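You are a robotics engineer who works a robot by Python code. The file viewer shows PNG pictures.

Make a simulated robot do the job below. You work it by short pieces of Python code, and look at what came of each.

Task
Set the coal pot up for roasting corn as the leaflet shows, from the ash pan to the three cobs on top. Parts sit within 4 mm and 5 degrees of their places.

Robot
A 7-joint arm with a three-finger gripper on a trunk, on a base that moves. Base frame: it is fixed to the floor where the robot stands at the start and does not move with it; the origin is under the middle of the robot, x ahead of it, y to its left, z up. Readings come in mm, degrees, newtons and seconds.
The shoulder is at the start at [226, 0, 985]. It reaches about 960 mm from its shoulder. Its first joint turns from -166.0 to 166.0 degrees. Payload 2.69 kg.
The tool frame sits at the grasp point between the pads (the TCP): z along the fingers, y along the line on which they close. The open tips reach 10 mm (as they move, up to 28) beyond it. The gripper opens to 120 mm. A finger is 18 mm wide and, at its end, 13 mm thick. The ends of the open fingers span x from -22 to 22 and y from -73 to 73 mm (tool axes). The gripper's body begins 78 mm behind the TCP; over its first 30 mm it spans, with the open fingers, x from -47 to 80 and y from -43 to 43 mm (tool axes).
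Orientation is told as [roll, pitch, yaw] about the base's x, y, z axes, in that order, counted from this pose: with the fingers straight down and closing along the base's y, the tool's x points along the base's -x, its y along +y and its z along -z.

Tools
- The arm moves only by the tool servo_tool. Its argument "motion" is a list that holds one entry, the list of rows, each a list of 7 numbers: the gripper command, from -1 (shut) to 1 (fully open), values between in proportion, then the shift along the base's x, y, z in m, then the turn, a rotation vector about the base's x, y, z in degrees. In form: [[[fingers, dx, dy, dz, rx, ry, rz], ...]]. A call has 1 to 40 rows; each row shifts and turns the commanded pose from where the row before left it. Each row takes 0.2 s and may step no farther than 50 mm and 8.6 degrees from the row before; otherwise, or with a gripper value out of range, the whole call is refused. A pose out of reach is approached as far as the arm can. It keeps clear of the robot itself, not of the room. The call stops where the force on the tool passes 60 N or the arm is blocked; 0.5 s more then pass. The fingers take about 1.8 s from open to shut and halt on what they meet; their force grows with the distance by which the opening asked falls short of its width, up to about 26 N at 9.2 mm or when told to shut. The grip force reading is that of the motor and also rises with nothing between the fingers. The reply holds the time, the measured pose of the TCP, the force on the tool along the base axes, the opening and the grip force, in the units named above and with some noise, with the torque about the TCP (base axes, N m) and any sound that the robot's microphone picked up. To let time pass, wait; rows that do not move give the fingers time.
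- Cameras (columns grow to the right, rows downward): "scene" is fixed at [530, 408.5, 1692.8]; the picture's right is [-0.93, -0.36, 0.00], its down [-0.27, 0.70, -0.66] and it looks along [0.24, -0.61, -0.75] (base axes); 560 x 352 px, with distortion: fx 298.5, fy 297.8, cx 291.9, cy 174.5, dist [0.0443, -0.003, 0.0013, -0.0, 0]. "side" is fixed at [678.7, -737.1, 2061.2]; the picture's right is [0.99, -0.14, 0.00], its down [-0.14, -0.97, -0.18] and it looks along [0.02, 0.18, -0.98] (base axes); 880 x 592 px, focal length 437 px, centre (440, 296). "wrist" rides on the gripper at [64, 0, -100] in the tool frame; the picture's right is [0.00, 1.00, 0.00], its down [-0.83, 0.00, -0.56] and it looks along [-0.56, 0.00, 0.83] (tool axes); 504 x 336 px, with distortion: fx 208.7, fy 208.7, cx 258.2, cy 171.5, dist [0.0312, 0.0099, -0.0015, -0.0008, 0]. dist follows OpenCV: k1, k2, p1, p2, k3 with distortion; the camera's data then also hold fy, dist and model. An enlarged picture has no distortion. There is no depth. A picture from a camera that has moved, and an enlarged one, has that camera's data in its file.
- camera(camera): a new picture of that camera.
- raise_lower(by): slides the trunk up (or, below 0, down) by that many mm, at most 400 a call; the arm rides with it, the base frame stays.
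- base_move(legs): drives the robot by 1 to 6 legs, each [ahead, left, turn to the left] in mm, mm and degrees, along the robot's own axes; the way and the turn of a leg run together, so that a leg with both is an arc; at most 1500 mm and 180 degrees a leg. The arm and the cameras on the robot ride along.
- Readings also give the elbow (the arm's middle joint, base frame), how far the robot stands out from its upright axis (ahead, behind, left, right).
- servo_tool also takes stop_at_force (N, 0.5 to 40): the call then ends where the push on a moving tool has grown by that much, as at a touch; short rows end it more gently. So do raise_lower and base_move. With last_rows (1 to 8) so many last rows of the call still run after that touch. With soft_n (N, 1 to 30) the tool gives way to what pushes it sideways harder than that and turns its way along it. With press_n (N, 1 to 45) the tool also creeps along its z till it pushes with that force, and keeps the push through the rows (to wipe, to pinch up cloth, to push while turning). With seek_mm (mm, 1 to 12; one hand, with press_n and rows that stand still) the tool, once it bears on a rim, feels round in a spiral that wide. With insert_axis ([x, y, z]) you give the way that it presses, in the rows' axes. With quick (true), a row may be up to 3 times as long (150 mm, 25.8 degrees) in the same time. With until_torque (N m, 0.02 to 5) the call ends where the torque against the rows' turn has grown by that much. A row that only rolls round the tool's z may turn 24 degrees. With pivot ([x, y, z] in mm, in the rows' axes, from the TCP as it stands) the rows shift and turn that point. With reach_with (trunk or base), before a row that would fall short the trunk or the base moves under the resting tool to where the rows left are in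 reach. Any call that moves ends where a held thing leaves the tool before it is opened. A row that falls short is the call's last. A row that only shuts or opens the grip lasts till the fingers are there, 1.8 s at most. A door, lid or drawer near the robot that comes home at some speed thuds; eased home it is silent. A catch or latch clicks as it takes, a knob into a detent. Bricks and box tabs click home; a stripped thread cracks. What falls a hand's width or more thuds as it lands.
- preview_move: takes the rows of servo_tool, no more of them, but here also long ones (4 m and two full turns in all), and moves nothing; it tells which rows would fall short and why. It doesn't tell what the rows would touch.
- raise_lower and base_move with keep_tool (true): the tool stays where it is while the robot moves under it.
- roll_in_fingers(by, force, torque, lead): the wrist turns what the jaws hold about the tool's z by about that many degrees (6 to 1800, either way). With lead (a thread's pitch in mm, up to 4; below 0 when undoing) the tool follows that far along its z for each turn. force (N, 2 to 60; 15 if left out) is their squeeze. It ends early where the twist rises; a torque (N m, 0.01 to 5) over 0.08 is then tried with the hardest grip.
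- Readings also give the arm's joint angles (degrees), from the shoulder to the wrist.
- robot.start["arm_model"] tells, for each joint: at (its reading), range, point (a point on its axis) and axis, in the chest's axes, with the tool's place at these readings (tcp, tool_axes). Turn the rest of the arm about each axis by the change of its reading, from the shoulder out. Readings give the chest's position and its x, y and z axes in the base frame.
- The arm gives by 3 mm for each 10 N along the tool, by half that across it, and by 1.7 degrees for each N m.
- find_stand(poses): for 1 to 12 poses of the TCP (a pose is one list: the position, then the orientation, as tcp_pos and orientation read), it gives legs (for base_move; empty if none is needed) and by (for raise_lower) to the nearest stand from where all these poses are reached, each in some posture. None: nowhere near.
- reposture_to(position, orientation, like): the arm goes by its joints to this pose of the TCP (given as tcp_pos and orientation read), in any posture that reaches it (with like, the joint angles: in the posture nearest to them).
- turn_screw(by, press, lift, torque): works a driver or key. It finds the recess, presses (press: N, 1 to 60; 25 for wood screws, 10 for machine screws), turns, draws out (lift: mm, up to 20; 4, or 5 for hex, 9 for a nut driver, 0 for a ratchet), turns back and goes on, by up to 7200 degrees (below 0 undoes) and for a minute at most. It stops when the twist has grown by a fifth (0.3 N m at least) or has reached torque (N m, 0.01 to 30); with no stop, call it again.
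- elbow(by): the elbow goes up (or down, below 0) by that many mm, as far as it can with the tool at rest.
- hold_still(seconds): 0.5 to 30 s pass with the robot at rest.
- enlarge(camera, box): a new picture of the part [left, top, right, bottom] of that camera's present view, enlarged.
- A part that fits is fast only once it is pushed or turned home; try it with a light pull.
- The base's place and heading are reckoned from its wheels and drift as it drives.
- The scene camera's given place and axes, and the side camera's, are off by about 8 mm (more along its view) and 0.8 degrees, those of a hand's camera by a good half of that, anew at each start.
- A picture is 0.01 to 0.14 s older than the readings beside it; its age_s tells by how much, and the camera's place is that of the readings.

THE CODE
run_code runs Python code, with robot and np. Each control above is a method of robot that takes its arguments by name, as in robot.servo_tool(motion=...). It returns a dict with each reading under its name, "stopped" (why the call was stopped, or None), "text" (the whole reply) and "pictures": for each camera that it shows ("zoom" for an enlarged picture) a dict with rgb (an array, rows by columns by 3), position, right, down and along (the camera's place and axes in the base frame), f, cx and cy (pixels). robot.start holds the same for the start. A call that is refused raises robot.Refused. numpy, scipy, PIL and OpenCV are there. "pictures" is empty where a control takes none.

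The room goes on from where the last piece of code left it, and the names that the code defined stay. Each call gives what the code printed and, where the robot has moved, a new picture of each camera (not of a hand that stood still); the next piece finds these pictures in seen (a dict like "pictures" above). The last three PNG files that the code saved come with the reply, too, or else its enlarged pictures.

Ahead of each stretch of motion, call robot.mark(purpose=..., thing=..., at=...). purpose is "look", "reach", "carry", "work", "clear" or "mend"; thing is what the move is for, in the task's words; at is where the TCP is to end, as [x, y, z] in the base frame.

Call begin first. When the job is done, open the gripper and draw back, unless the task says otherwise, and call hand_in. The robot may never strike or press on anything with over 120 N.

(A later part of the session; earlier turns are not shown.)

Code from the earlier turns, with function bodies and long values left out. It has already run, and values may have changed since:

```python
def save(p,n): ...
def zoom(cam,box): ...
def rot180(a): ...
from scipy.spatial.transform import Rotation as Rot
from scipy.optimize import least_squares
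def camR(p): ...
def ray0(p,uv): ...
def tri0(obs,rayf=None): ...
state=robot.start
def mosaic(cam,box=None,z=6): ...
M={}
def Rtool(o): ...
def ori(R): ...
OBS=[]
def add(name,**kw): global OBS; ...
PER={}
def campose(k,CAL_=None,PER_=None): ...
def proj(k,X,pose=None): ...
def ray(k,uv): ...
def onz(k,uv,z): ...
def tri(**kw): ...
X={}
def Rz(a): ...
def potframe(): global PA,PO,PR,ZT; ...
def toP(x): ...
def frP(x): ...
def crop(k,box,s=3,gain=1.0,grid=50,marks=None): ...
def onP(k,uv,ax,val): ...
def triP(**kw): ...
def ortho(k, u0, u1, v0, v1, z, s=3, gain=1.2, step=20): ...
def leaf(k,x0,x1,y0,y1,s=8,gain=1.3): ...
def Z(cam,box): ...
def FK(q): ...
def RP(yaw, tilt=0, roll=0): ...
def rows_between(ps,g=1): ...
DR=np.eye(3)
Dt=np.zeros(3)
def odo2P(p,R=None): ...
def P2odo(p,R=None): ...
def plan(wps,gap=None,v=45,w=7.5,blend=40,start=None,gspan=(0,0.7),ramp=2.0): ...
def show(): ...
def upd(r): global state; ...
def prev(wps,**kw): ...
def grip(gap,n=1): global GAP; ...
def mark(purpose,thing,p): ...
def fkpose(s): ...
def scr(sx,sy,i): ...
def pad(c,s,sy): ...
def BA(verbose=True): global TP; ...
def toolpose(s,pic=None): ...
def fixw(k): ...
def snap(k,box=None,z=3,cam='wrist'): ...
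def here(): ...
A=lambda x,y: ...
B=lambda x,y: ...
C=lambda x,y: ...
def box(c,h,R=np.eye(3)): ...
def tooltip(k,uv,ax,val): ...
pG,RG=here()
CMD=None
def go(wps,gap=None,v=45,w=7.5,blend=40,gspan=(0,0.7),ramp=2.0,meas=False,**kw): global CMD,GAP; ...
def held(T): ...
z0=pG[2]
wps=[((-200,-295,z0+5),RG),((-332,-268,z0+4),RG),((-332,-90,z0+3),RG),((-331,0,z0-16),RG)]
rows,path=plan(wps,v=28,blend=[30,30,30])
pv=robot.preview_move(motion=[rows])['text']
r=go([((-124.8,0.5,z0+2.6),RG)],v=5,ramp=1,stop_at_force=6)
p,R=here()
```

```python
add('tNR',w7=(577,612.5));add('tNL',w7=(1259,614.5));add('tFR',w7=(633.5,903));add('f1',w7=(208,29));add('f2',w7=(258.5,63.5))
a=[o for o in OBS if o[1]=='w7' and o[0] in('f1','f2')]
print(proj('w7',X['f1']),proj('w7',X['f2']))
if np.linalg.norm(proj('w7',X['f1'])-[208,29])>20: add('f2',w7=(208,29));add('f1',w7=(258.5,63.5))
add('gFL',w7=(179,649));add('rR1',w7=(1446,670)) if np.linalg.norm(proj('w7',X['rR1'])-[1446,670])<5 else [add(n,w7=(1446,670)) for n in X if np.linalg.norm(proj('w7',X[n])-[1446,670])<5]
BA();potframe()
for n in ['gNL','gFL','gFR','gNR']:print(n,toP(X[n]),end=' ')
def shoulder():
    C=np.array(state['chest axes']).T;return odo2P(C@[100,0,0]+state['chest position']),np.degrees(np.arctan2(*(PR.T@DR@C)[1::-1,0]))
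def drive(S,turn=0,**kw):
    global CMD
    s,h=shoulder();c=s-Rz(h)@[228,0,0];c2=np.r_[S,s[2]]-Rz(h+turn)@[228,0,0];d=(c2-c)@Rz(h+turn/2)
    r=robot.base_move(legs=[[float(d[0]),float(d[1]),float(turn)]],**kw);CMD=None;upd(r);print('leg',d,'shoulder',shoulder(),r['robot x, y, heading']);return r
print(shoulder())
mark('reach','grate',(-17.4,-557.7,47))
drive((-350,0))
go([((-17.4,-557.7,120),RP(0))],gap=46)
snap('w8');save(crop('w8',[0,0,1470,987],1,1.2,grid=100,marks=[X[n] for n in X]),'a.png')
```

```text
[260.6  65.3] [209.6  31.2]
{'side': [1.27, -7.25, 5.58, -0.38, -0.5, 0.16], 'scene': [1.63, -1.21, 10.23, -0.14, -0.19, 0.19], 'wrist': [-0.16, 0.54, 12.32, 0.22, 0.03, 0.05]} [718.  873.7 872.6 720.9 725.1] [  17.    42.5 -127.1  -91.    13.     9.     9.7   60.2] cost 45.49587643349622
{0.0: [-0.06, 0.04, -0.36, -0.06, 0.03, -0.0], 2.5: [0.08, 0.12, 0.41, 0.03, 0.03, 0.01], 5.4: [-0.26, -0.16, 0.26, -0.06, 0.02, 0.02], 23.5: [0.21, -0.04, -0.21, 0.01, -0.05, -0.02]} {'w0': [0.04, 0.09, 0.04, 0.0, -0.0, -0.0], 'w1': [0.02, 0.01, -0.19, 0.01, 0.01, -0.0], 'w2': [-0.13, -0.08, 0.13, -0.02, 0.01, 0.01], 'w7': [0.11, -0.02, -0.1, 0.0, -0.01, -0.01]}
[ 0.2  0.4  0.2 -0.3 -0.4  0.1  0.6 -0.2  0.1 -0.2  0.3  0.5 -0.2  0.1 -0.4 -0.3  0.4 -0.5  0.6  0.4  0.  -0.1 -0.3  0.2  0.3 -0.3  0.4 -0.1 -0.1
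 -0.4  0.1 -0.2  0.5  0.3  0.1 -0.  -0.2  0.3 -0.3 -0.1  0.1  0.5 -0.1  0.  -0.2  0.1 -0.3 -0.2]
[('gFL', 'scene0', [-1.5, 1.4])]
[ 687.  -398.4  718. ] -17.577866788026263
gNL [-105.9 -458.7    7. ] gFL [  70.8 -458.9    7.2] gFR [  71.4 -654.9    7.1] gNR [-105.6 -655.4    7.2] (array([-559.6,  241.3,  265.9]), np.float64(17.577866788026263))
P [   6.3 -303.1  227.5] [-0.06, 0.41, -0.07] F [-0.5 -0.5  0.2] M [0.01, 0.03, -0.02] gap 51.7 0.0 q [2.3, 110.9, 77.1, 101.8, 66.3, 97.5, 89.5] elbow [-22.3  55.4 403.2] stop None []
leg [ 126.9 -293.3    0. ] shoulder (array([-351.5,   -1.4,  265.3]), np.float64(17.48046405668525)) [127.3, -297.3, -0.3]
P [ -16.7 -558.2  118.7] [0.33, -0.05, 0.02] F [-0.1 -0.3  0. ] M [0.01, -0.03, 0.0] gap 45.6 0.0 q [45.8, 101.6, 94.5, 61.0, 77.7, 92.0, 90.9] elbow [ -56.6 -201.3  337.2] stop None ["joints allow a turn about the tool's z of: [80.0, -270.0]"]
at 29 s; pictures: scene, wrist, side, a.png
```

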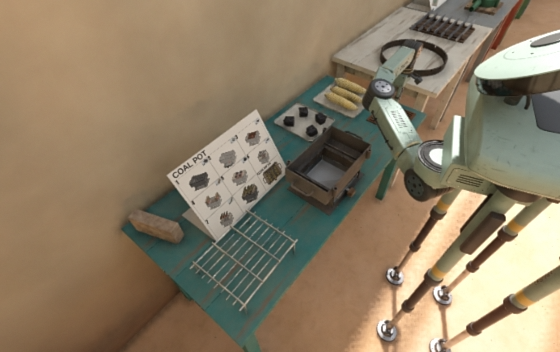

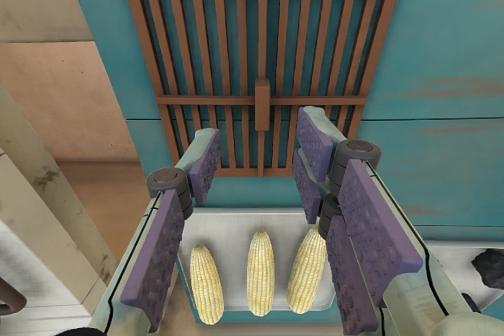

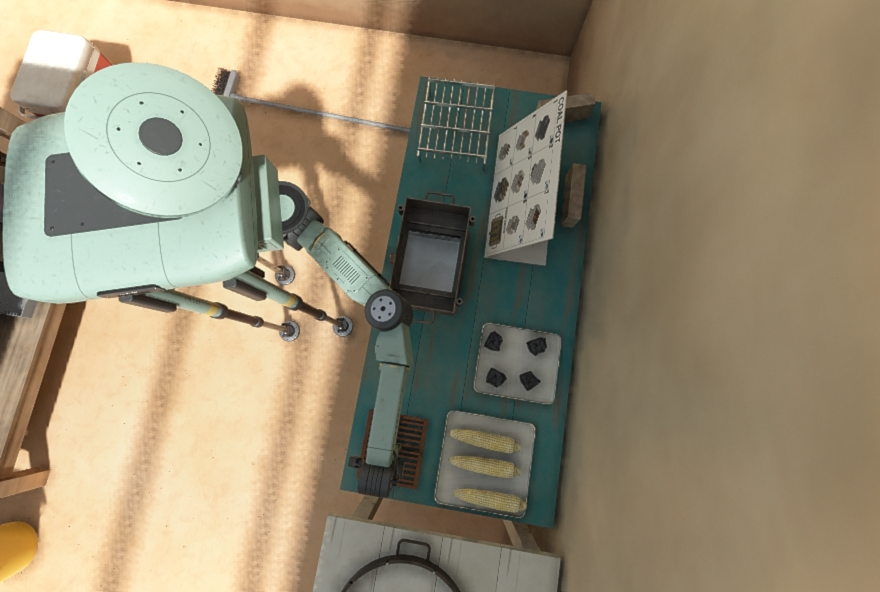

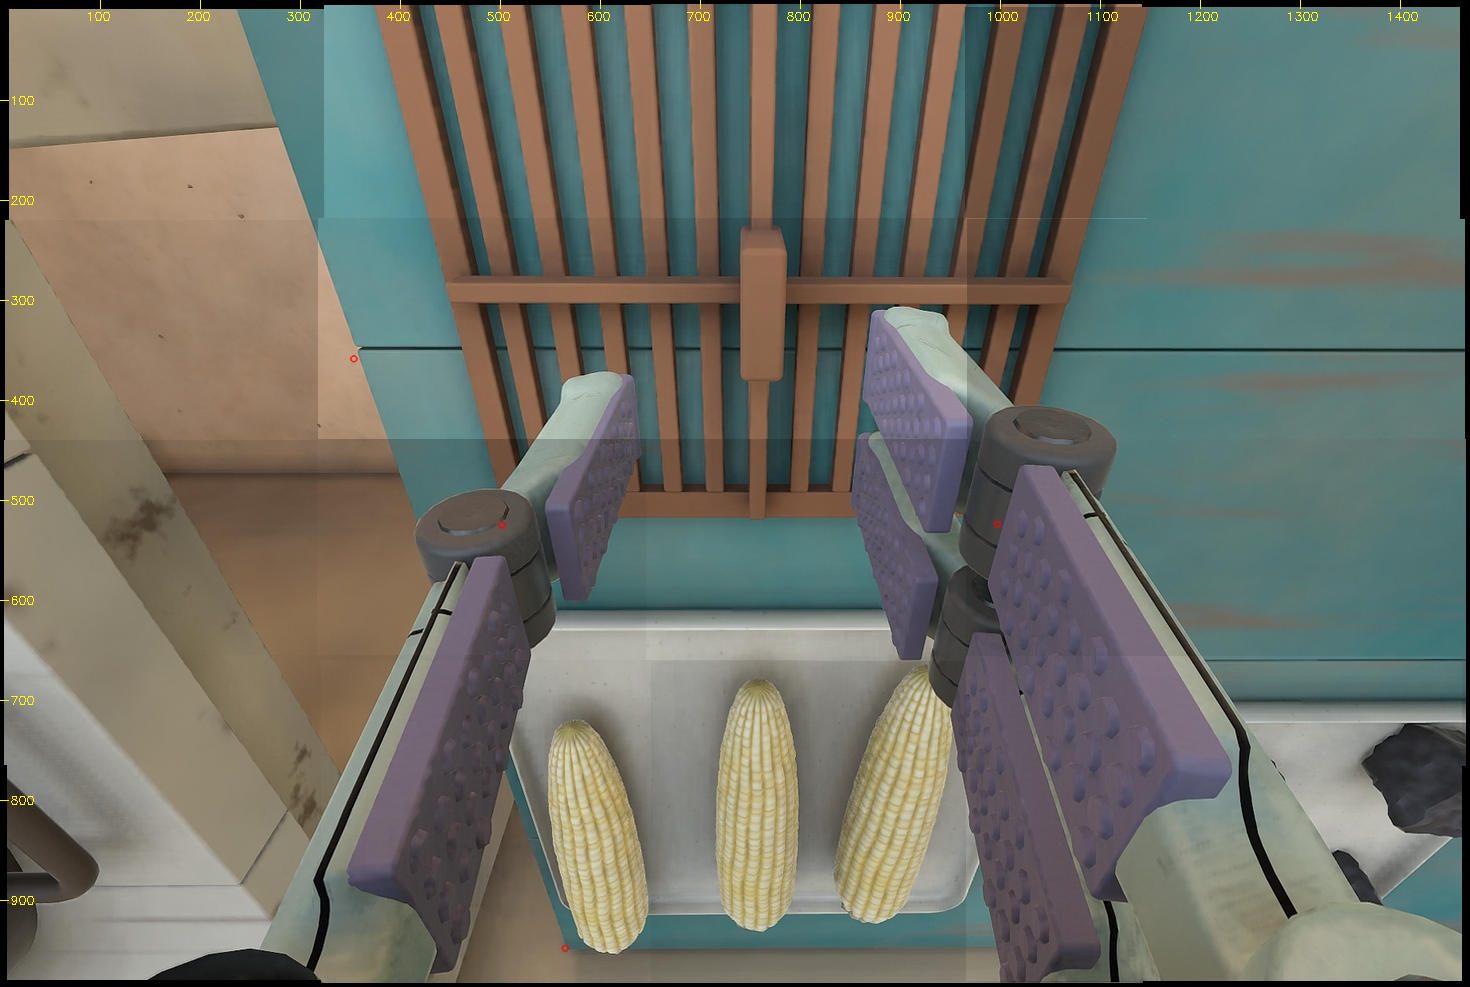

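```python
def loc(obs,apply=True):
    # obs: (picture, uv, (u,v,z)) with nan for a free coordinate
    global DR,Dt
    ks=sorted({o[0] for o in obs});c=here()[0]
    for k in ks: PER.pop(k,None);fixw(k)
    rs=[(toP(ray(k,uv)[0]),ray(k,uv)[1]@PR,np.array(x,float),ks.index(k)) for k,uv,x in obs]
    def res(x):
        r=[];A=Rz(x[2])
        for o,d,Y,i in rs:
            e=x[3+6*i:9+6*i];o2=A@(o-c)+c+[x[0],x[1],0]+e[:3];d2=Rot.from_rotvec(e[3:],degrees=True).apply(A@d)
            if np.isnan(Y).any():
                a=np.isnan(Y)*1.;n=np.cross(a,np.where(np.isnan(Y),o2,Y)-o2);r.append([d2@n/np.linalg.norm(n)*626])
            else:
                w=(Y-o2)/np.linalg.norm(Y-o2);r.append((w-d2)*626)
        r.append(x[3:]/np.tile([.5,.5,.6,.08,.08,.06],len(ks)));r.append(x[:3]/[15,15,1])
        return np.concatenate(r)
    s=least_squares(res,np.zeros(3+6*len(ks)));x=s.x
    print('corr',np.round(x,2).tolist(),'sd',np.round(np.sqrt(np.diag(np.linalg.inv(s.jac.T@s.jac)))[:3],2).tolist(),'res',s.fun[:-3-6*len(ks)])
    if apply:
        A=Rz(x[2]);cw=frP(c);DR=A@DR;Dt=A@(Dt-cw)+cw+PR@[x[0],x[1],0]
        for i,k in enumerate(ks): fixw(k);PER[k]=np.r_[PR@x[3+6*i:6+6*i],PR@x[6+6*i:9+6*i]]
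        show()
nan=np.nan
S1=toP(X['TS1R']);print(S1,toP(X['TS2L']),toP(X['TS3L']),toP(X['TFR']),toP(X['TNR']))
ribR=onP('side0',(518.5,2777),2,17);ribL=onP('side0',(588.5,2378),2,17);ribF=onP('side0',(722.5,2604),2,17);print(ribR,ribL,ribF)
loc([('w8',(358,348),S1),('w8',(568,948),toP(X['TFR'])),('w8',(1460,351),(S1[0],nan,0)),('w8',(1400,660.5),(toP(X['TS2L'])[0],nan,0)),('w8',(238,10),(nan,S1[1],0)),('w8',(447.5,292),ribR),('w8',(1070.5,294),ribL),('w8',(758,518.5),ribF)])
mk=box(np.array([-17.3,-557,24.5]),np.array([18,7,17.5]))
save(crop('w8',[600,180,920,420],3,1.2,marks=mk),'a.png');save(ortho('side0',-60,30,-610,-510,42,8),'b.png')
```

```text
[   5.7 -694.4   -0.1] [159.4 653.1  -0. ] [313.8 652.7   0. ] [ 470.8 -694.9    0. ] [-148.6 -694.7    0. ]
[ -17.3 -650.7   17. ] [ -17.9 -464.    17. ] [  65.  -556.9   17. ]
corr [4.35, -2.81, 0.05, 0.0, -0.0, -0.51, -0.03, 0.05, 0.0] sd [0.59, 0.63, 0.09] res [-0.5 -0.4  0.1 -0.3 -0.5 -0.4  0.2 -0.8 -0.2  0.9  0.4  0.1 -0.3 -0.2 -0.2  0.1  0.2  0.1]
P [ -12.4 -561.   118.7] [0.33, -0.05, 0.07] F [-0.1 -0.3  0. ] M [0.01, -0.03, 0.0] gap 45.6 0.0 q [45.8, 101.6, 94.5, 61.0, 77.7, 92.0, 90.9] elbow [ -52.6 -204.1  337.2] stop None ["joints allow a turn about the tool's z of: [80.0, -270.0]"]
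at 29 s; pictures: a.png, b.png
```

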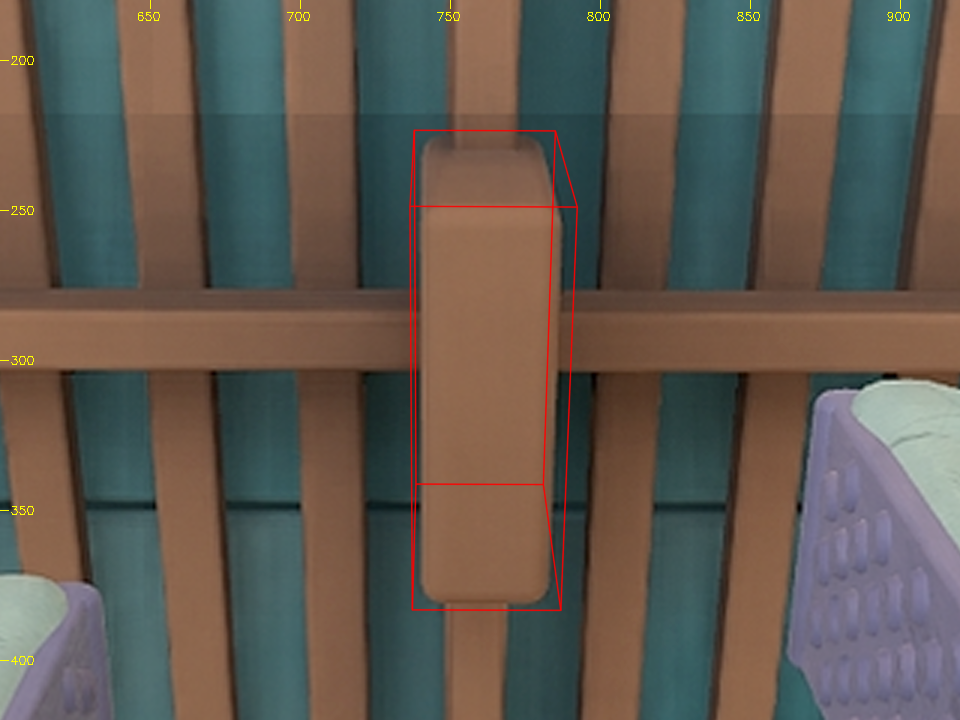

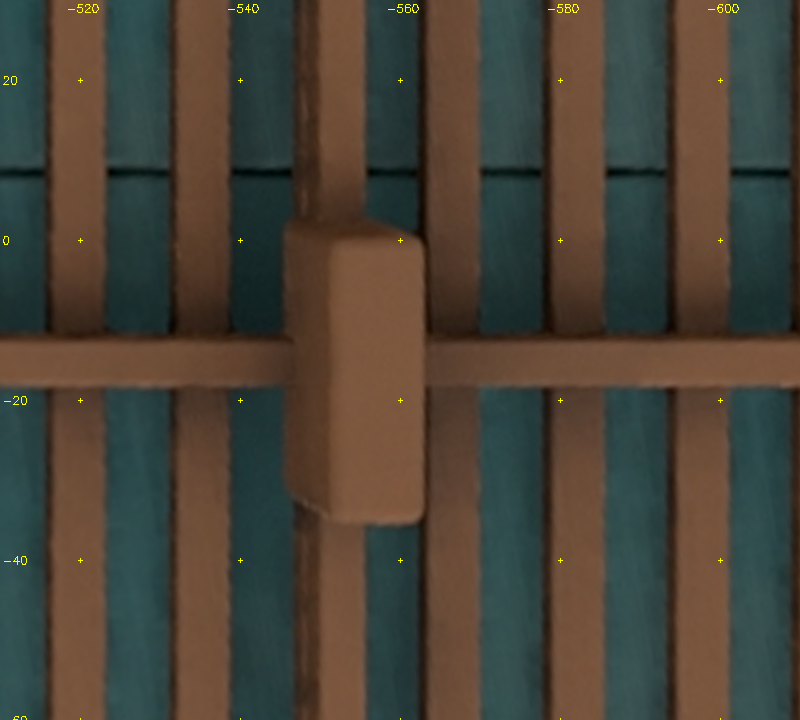

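```python
Rg=RP(0.15);G=np.array([-17.5,-557.2,47.8])
go([(G+[0,0,35],Rg),(G,Rg)],gap=32,v=22)
grip(0)
pG,RG=here();grT=((np.array([-17.4,-557.1,0])-pG)@RG,RG.T@Rz(0.1))
mark('carry','grate',(0,0,137))
go([G+[0,0,45]],v=22)
c,R=held(grT);snap('scene9',[335,85,428,143],6,'scene');save(crop('scene9',[0,0,560,350],2,1.2,marks=box(c+R@[0,0,3.6],np.array([88.4,98.2,3.6]),R)),'b.png')
```

```text
P [ -16.9 -557.2   47.5] [0.12, 0.09, -0.0] F [-0.1 -0.3  0.4] M [0.01, 0.04, -0.01] gap 32.5 0.1 q [44.3, 96.5, 97.4, 65.2, 80.9, 86.2, 88.8] elbow [ -44.  -197.7  302.1] stop None ["joints allow a turn about the tool's z of: [80.0, -270.0]"]
P [ -17.1 -557.    47.5] [0.13, 0.09, 0.05] F [-0.   0.4 -0.8] M [-0.0, -0.06, 0.02] gap 12.0 25.5 q [44.3, 96.5, 97.4, 65.3, 80.9, 86.2, 88.7] elbow [ -42.1 -195.6  301.1] stop None ['mean force: [-0.16, 0.45, 0.0]', "joints allow a turn about the tool's z of: [80.0, -270.0]"]
P [ -16.4 -559.3   91.9] [0.21, 0.06, -0.02] F [ -0.2   0.  -11.3] M [0.03, 0.04, 0.0] gap 12.0 26.2 q [44.7, 99.8, 95.3, 63.9, 78.9, 89.8, 89.5] elbow [ -47.1 -196.3  321.7] stop None ["joints allow a turn about the tool's z of: [80.0, -270.0]"]
at 33 s; pictures: scene, wrist, side, b.png
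```

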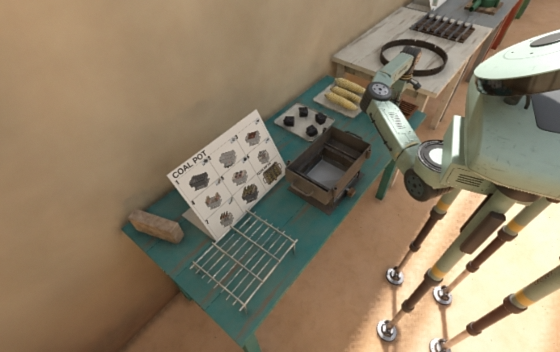

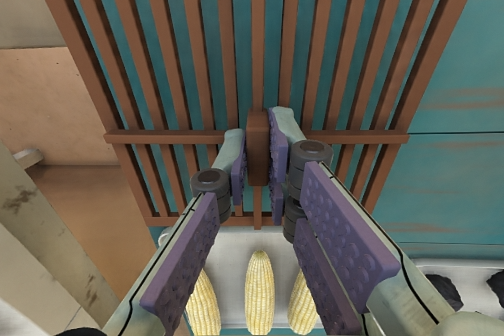

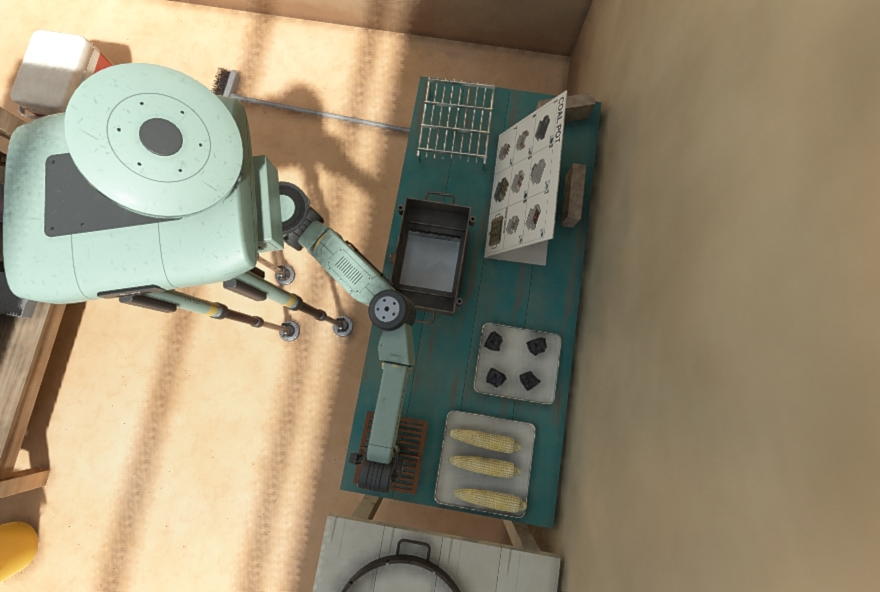

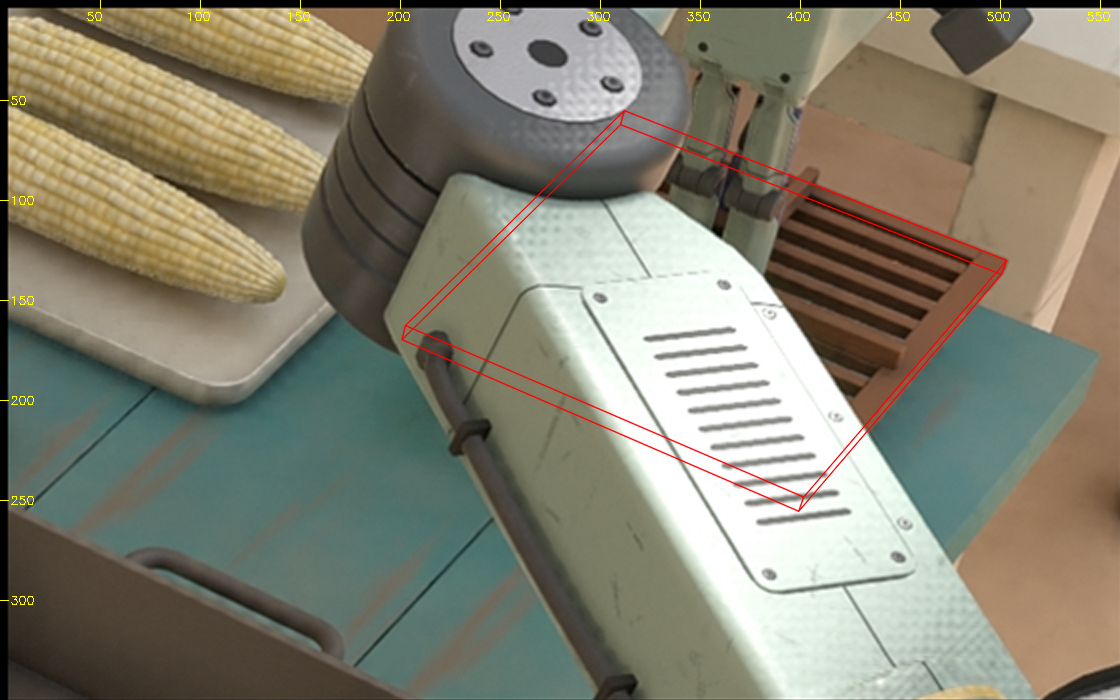

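```python
def toolfor(T,c,R):
    Rt=R@T[1].T;return np.array(c,float)-Rt@T[0],Rt
def safego(wps,**kw):
    k={a:b for a,b in kw.items() if a in('gap','v','w','blend','gspan','ramp')}
    rows,path=plan(wps,**k)
    if len(rows)>40: rows=rows_between([P2odo(*x) for x in path[::2]+[path[-1]]])[0]
    pv=robot.preview_move(motion=[rows])['text']
    if not pv.startswith('every'): print(pv);raise RuntimeError('out of reach')
    return go(wps,**kw)
Rg=RP(0);pt=toolfor(grT,(0,0,89.5),np.eye(3))[0];print(pt)
safego([((-12,-440,228),Rg),((pt[0],pt[1],232),Rg),((pt[0],pt[1],211),Rg)],v=[36,38,20],blend=[80,15])
snap('side9',[345,190,492,320],6,'side');c,R=held(grT);print(c);save(ortho('side9',-130,130,-170,170,c[2]+7,3.5,1.4),'b.png')
snap('w9');save(crop('w9',[0,0,1470,987],1,1.2,grid=100,marks=box(c+R@[0,0,3.6],np.array([88.4,98.2,3.6]),R)+[X[n] for n in X]),'a.png')
```

```text
[  0.3   0.1 137. ]
P [  0.6  -1.8 209.9] [0.1, 0.08, 0.03] F [ -0.3  -0.4 -10.9] M [0.0, 0.0, 0.02] gap 12.0 25.9 q [-49.1, 103.3, 65.9, 125.6, 64.8, 101.0, 115.7] elbow [-179.8  300.3  364.8] stop None ["joints allow a turn about the tool's z of: [60.0, -300.0]"]
[  0.3  -2.  162.4]
at 37 s; pictures: scene, wrist, side, b.png, a.png
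```

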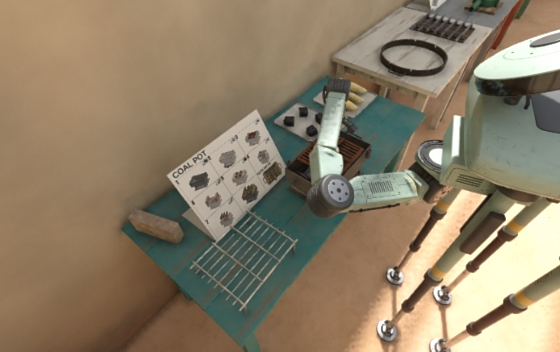

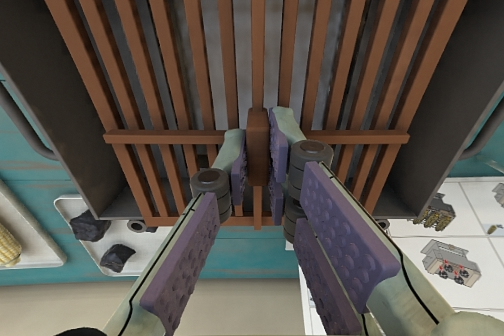

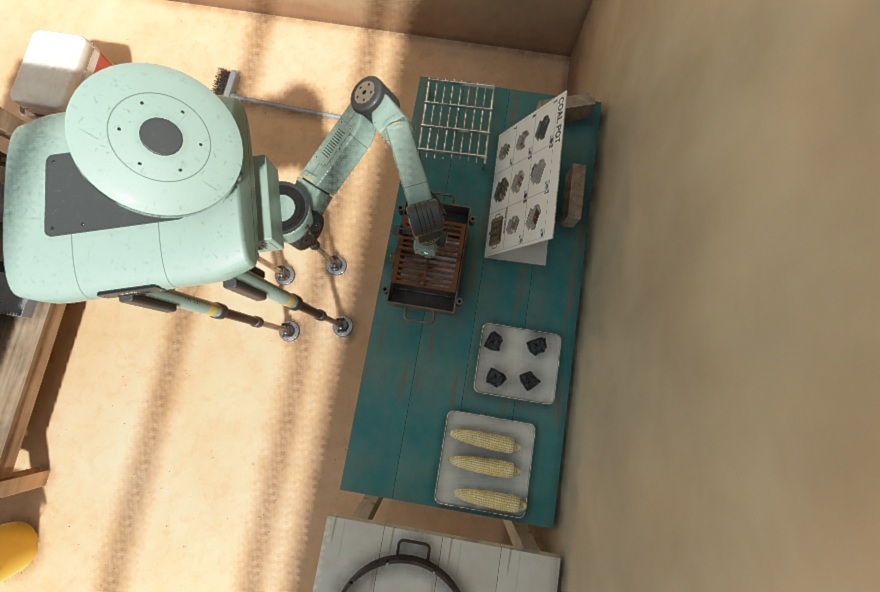

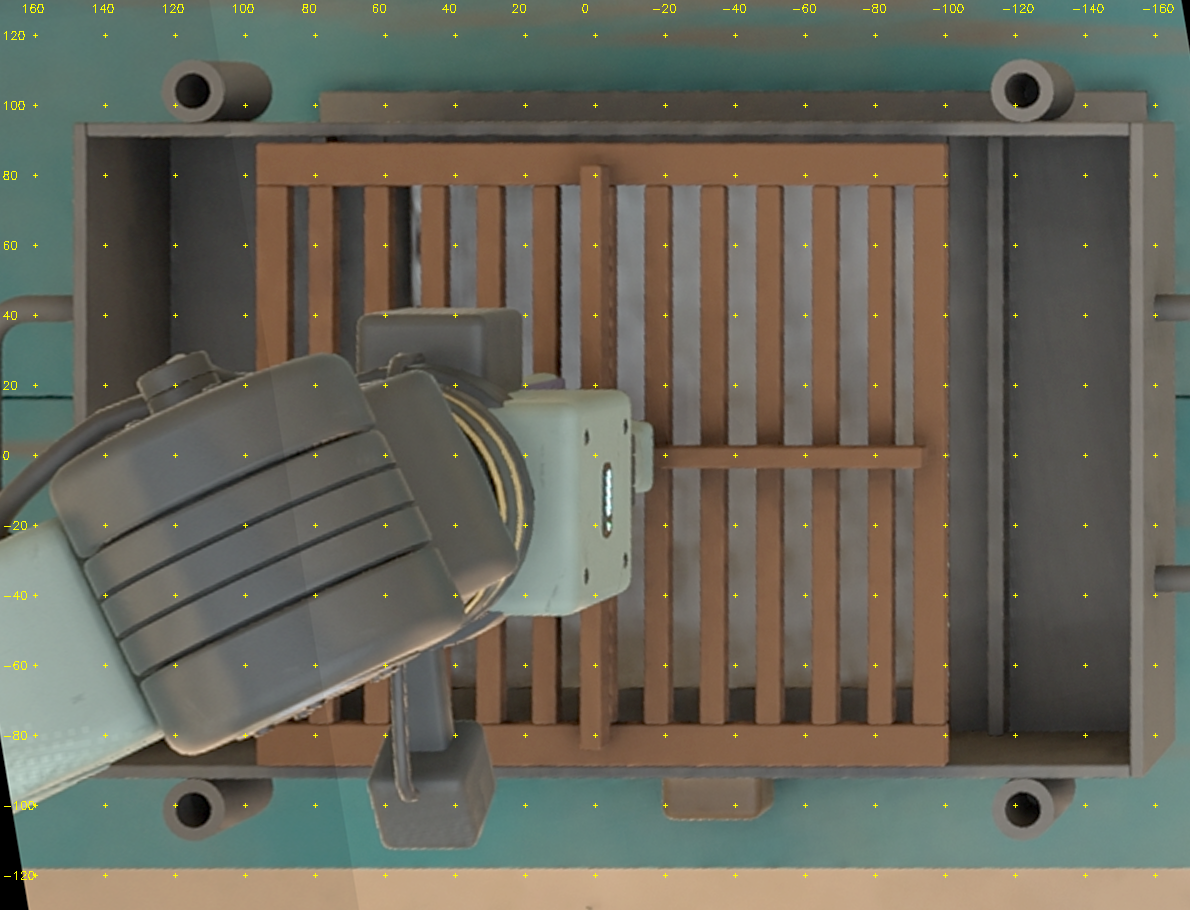

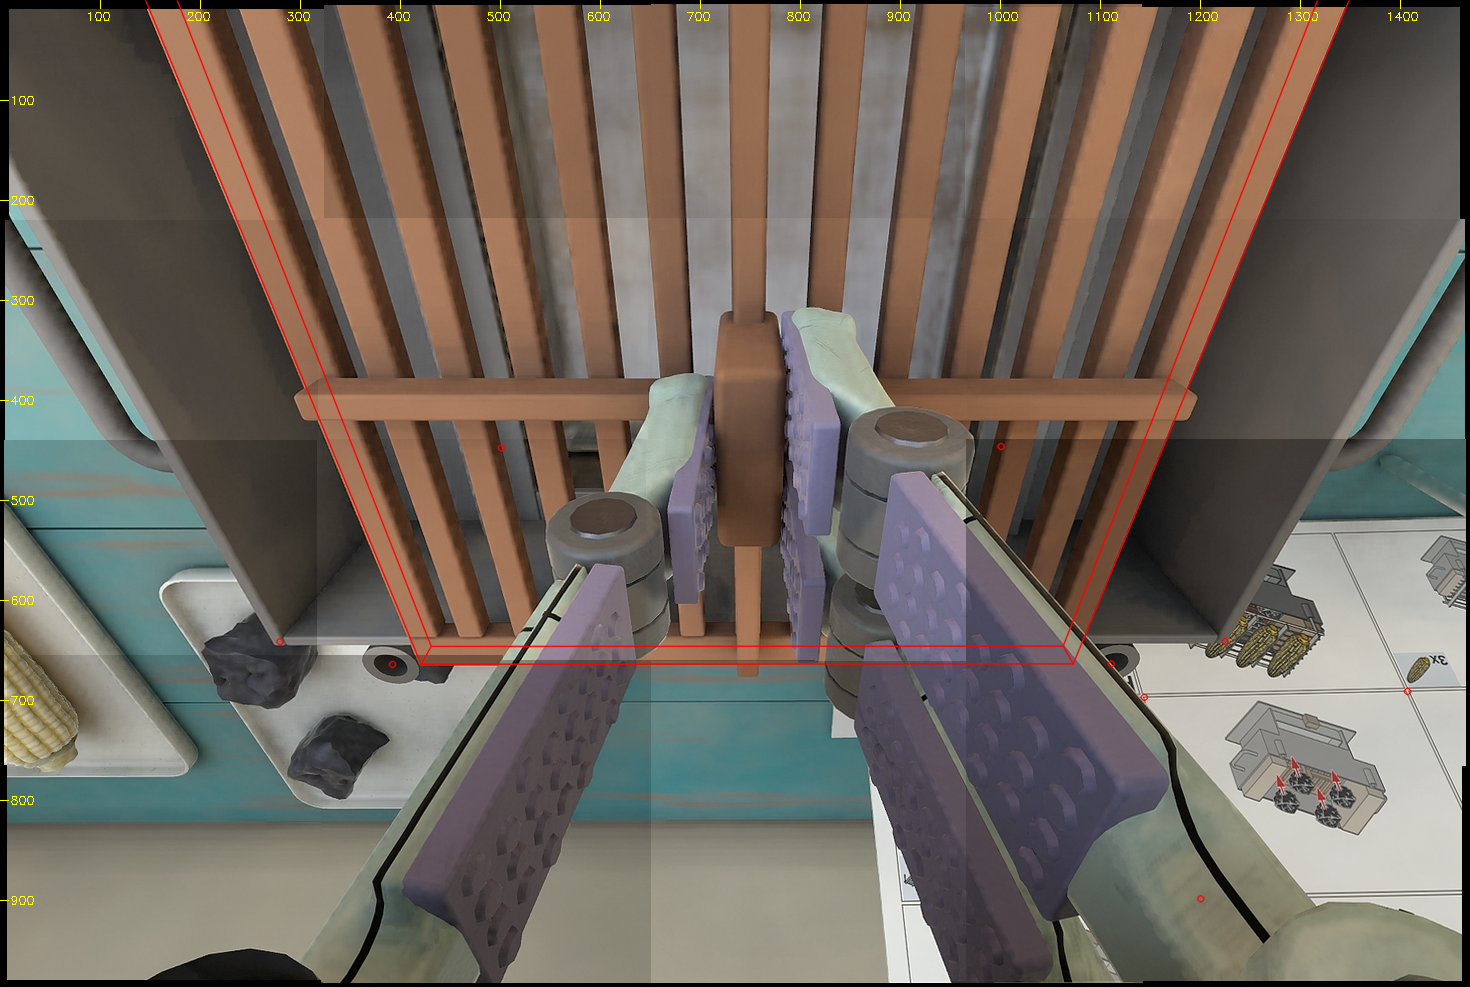

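```python
snap('wL5',[410,232,494,288],6);save(leaf('wL5',-110,-30,-80,-10,14),'c.png')
go([((0.4,0,195),Rg),((0.4,0,155),Rg)],v=18,meas=True,blend=10)
r=go([((0.4,0,133),Rg)],v=5,ramp=1,stop_at_force=7,meas=True)
snap('side10',[345,190,492,320],6,'side');c,R=held(grT);print(c);save(ortho('side10',-130,130,-170,170,97,3.5,1.4),'b.png')
```

```text
P [  0.6   0.2 155.5] [0.11, 0.09, -0.03] F [ -0.5  -1.  -11.9] M [0.02, -0.03, 0.0] gap 12.0 26.5 q [-49.9, 99.3, 72.4, 129.7, 71.5, 97.4, 115.2] elbow [-182.8  308.5  336. ] stop None ["joints allow a turn about the tool's z of: [60.0, -290.0]"]
P [ -0.7   1.3 136.6] [-0.21, -0.19, 0.03] F [ -0.2   0.7 -11.8] M [-0.05, -0.03, 0.04] gap 12.0 25.8 q [-50.5, 97.8, 74.7, 131.1, 74.1, 95.9, 115.0] elbow [-182.1  310.5  322.4] stop stopped in row 6: the force on the tool changed by as much as was asked; the commanded pose now lies on the row's line, as far along as the tool got ["joints allow a turn about the tool's z of: [60.0, -290.0]", "stopped in row 6: the force on the tool changed by as much as was asked; the commanded pose now lies on the row's line, as far along as the tool got"]
[-0.8  0.9 89.1]
at 41 s; pictures: scene, wrist, side, c.png, b.png
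```

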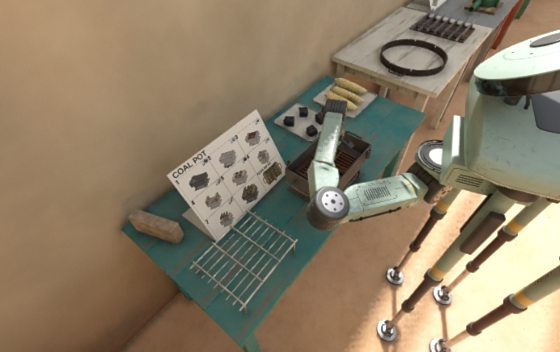

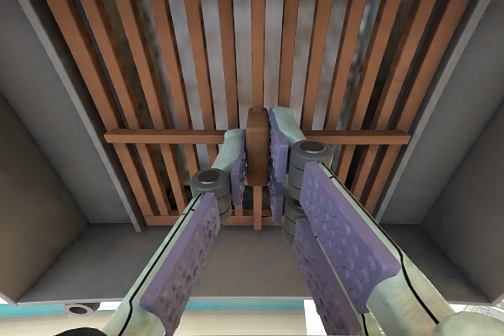

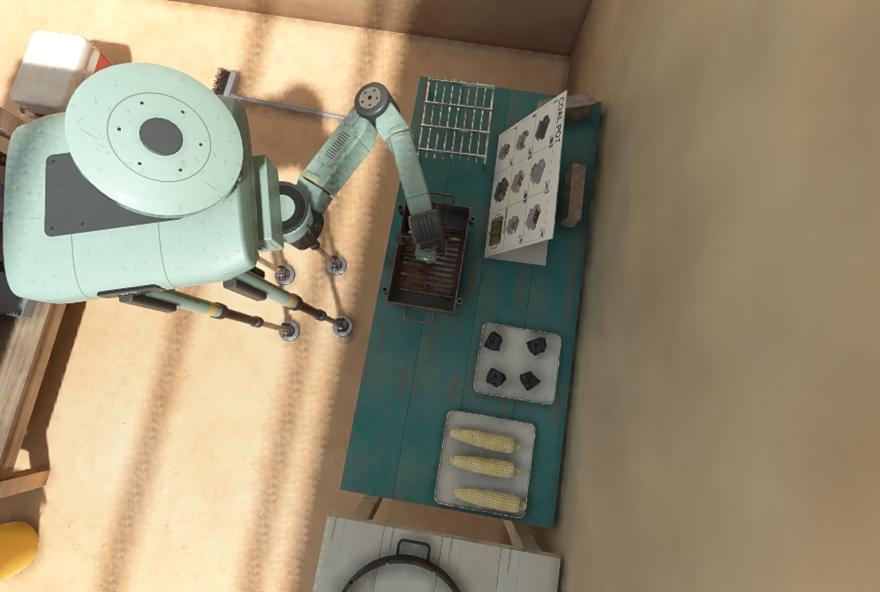

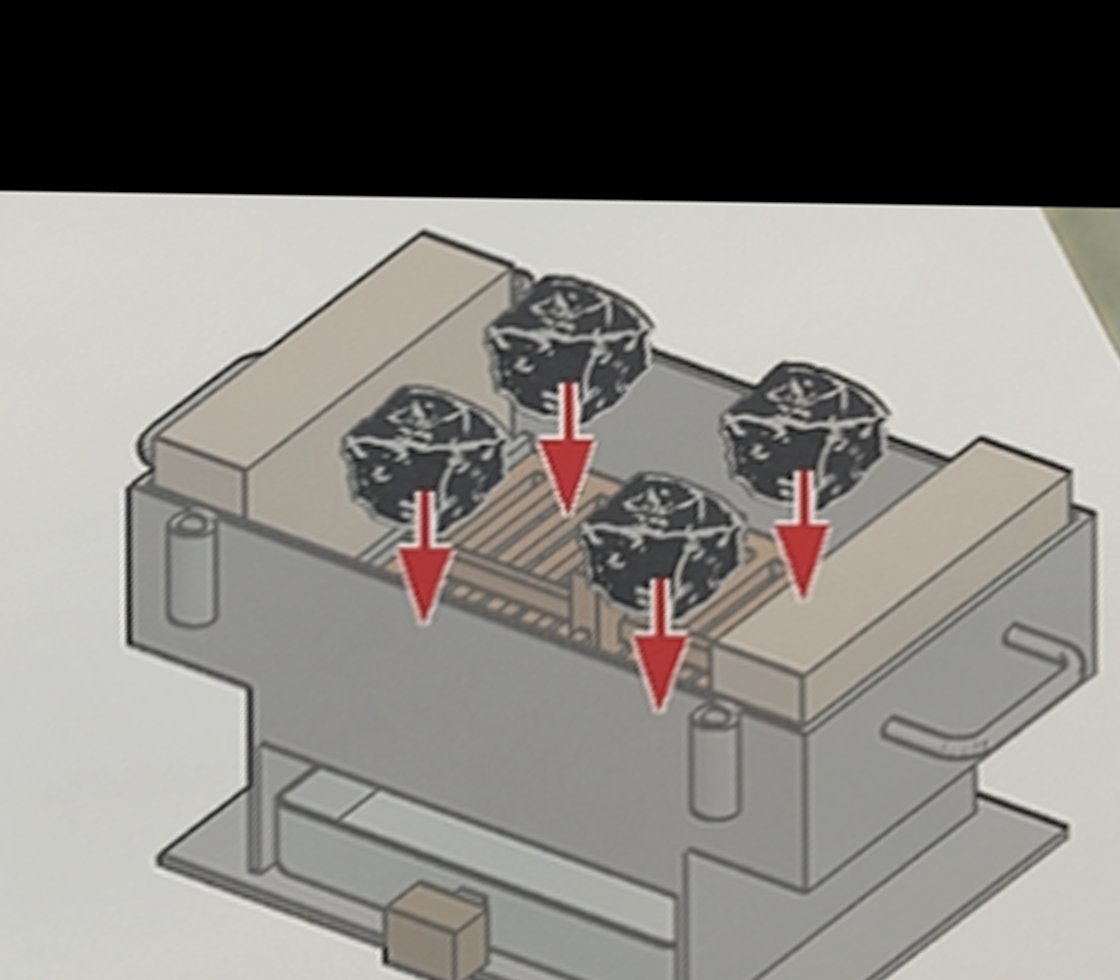

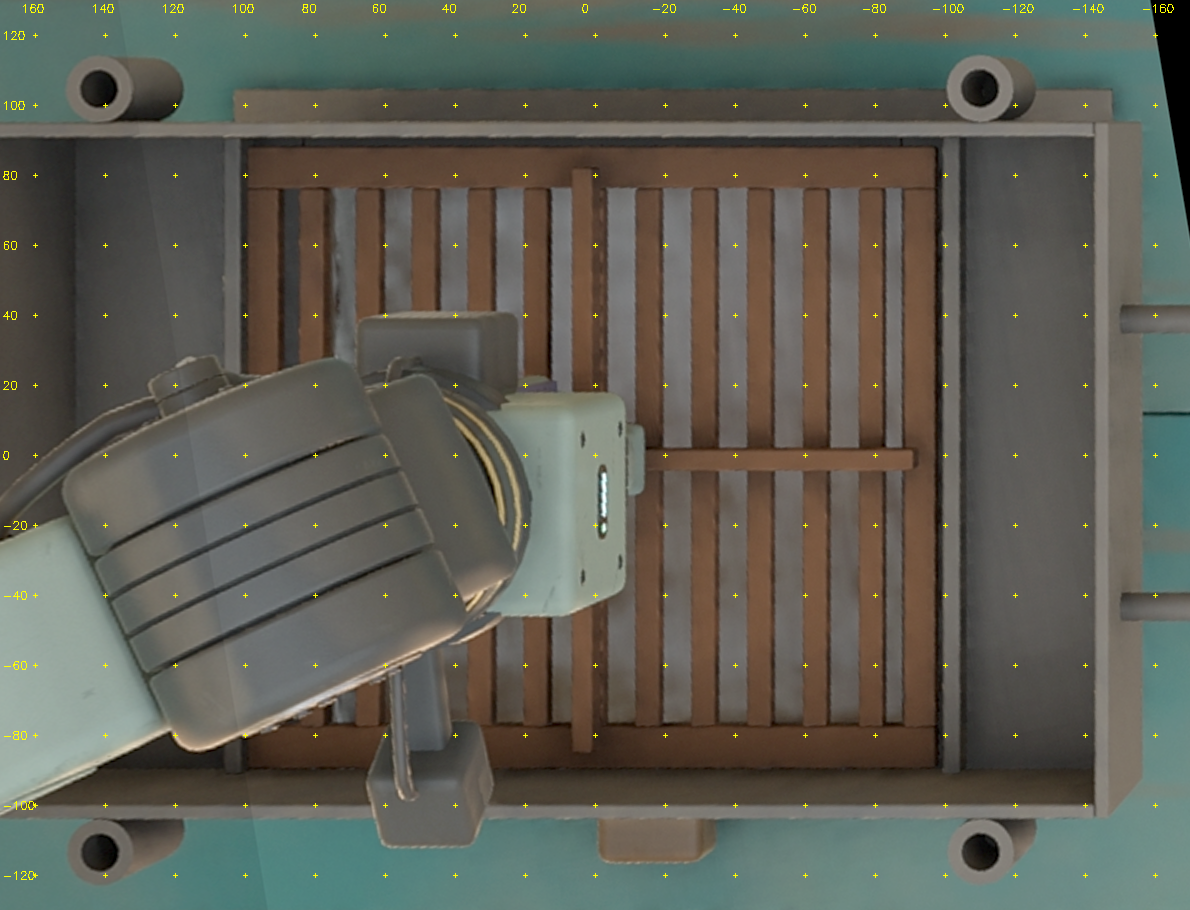

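```python
mark('clear','grate',(0,0,260))
grip(30)
go([((0,0,260),RP(0))],gap=62,v=40,gspan=(0.3,1))
A=lambda x,y:(430+x/2.5,1880+y/2.5);B=lambda x,y:(90+x/3,860+y/3);C=lambda x,y:(1380+x/2,410+y/2)
print('brick1 top',triP(scene0=B(64,240),side0=C(755,48)),triP(scene0=B(203,83),side0=C(788,188)),triP(scene0=B(820,512),side0=C(103,146)))
b1=np.array([onP('scene0',B(*q),2,0) for q in [(228,466),(945,724),(1060,553)]]+[onP('side0',C(686,367),2,0)]);print(b1,b1.mean(0))
b2=np.array([onP('side0',C(*q),2,85) for q in [(452,1540),(612,1563),(515,897),(677,918)]]);print(b2,b2.mean(0))
print('leaflet feet',[onP('side0',q,2,0) for q in [(1195,692),(1108,1425),(1473,1472)]],onP('scene0',(427,927),2,0),toP(X['LTL']),toP(X['LTR']))
print('wall',onP('side0',(1621,219),2,-ZT),onP('scene0',(420,1381),2,-ZT))
mark('reach','brick',(340,575,96))
drive((-242,235))
snap('w10');save(crop('w10',[0,0,1470,987],1,1.2,grid=100,marks=[X[n] for n in X]),'a.png')
snap('side11',[345,190,492,320],6,'side');save(ortho('side11',-130,130,-170,170,97,3,1.4),'b.png')
```

```text
P [ -0.5   1.1 136.4] [-0.23, -0.19, -0.06] F [-0.5 -0.4  0.2] M [0.01, 0.03, 0.01] gap 30.0 0.2 q [-50.4, 97.7, 74.8, 131.0, 74.2, 95.9, 115.1] elbow [-184.   308.9  322.3] stop None ['mean force: [0.11, 0.1, -1.97]', "joints allow a turn about the tool's z of: [60.0, -290.0]"]
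P [ -0.3  -1.5 260.7] [-0.04, -0.27, 0.02] F [0.8 0.5 0.2] M [-0.01, -0.01, 0.03] gap 62.6 0.2 q [-50.2, 109.3, 61.8, 121.1, 58.5, 102.0, 118.3] elbow [-191.3  290.7  404.1] stop None ["joints allow a turn about the tool's z of: [60.0, -300.0]"]
brick1 top (array([415. , 621.9,  84.7]), [0.3, 0.3]) (array([428.2, 583.8,  83.2]), [0.4, 0.4]) (array([249.8, 567.2,  83.9]), [0.1, 0.1])
[[415.6 622.6   0. ]
 [251.3 567.3   0. ]
 [264.4 528.6   0. ]
 [428.5 584.8   0. ]] [339.9 575.8   0. ]
[[384.4 199.   85. ]
 [424.5 199.5  85. ]
 [380.3 373.1  85. ]
 [421.7 374.   85. ]] [402.7 286.4  85. ]
leaflet feet [array([147.4, 478.8,   0. ]), array([162. ,  57.1,   0. ]), array([354.2,  63.2,   0. ])] [341.3 481.    0. ] [297.9 481.  264.9] [311.4  61.6 264.7]
wall [ 480.5 1412.2 -718. ] [ 480.1  629.8 -718. ]
P [104.7 238.  259.6] [-0.07, -0.32, 0.04] F [ 0.7 -0.6  0.1] M [-0.03, 0.01, -0.02] gap 62.6 0.1 q [-50.2, 109.3, 61.8, 121.1, 58.6, 102.0, 118.3] elbow [-89.5 529.3 402.2] stop None []
leg [173.5 198.4   0. ] shoulder (array([-243. ,  232.4,  265.5]), np.float64(17.554807719918397)) [296.4, -97.2, -0.5]
at 46 s; pictures: scene, wrist, side, a.png, b.png
```

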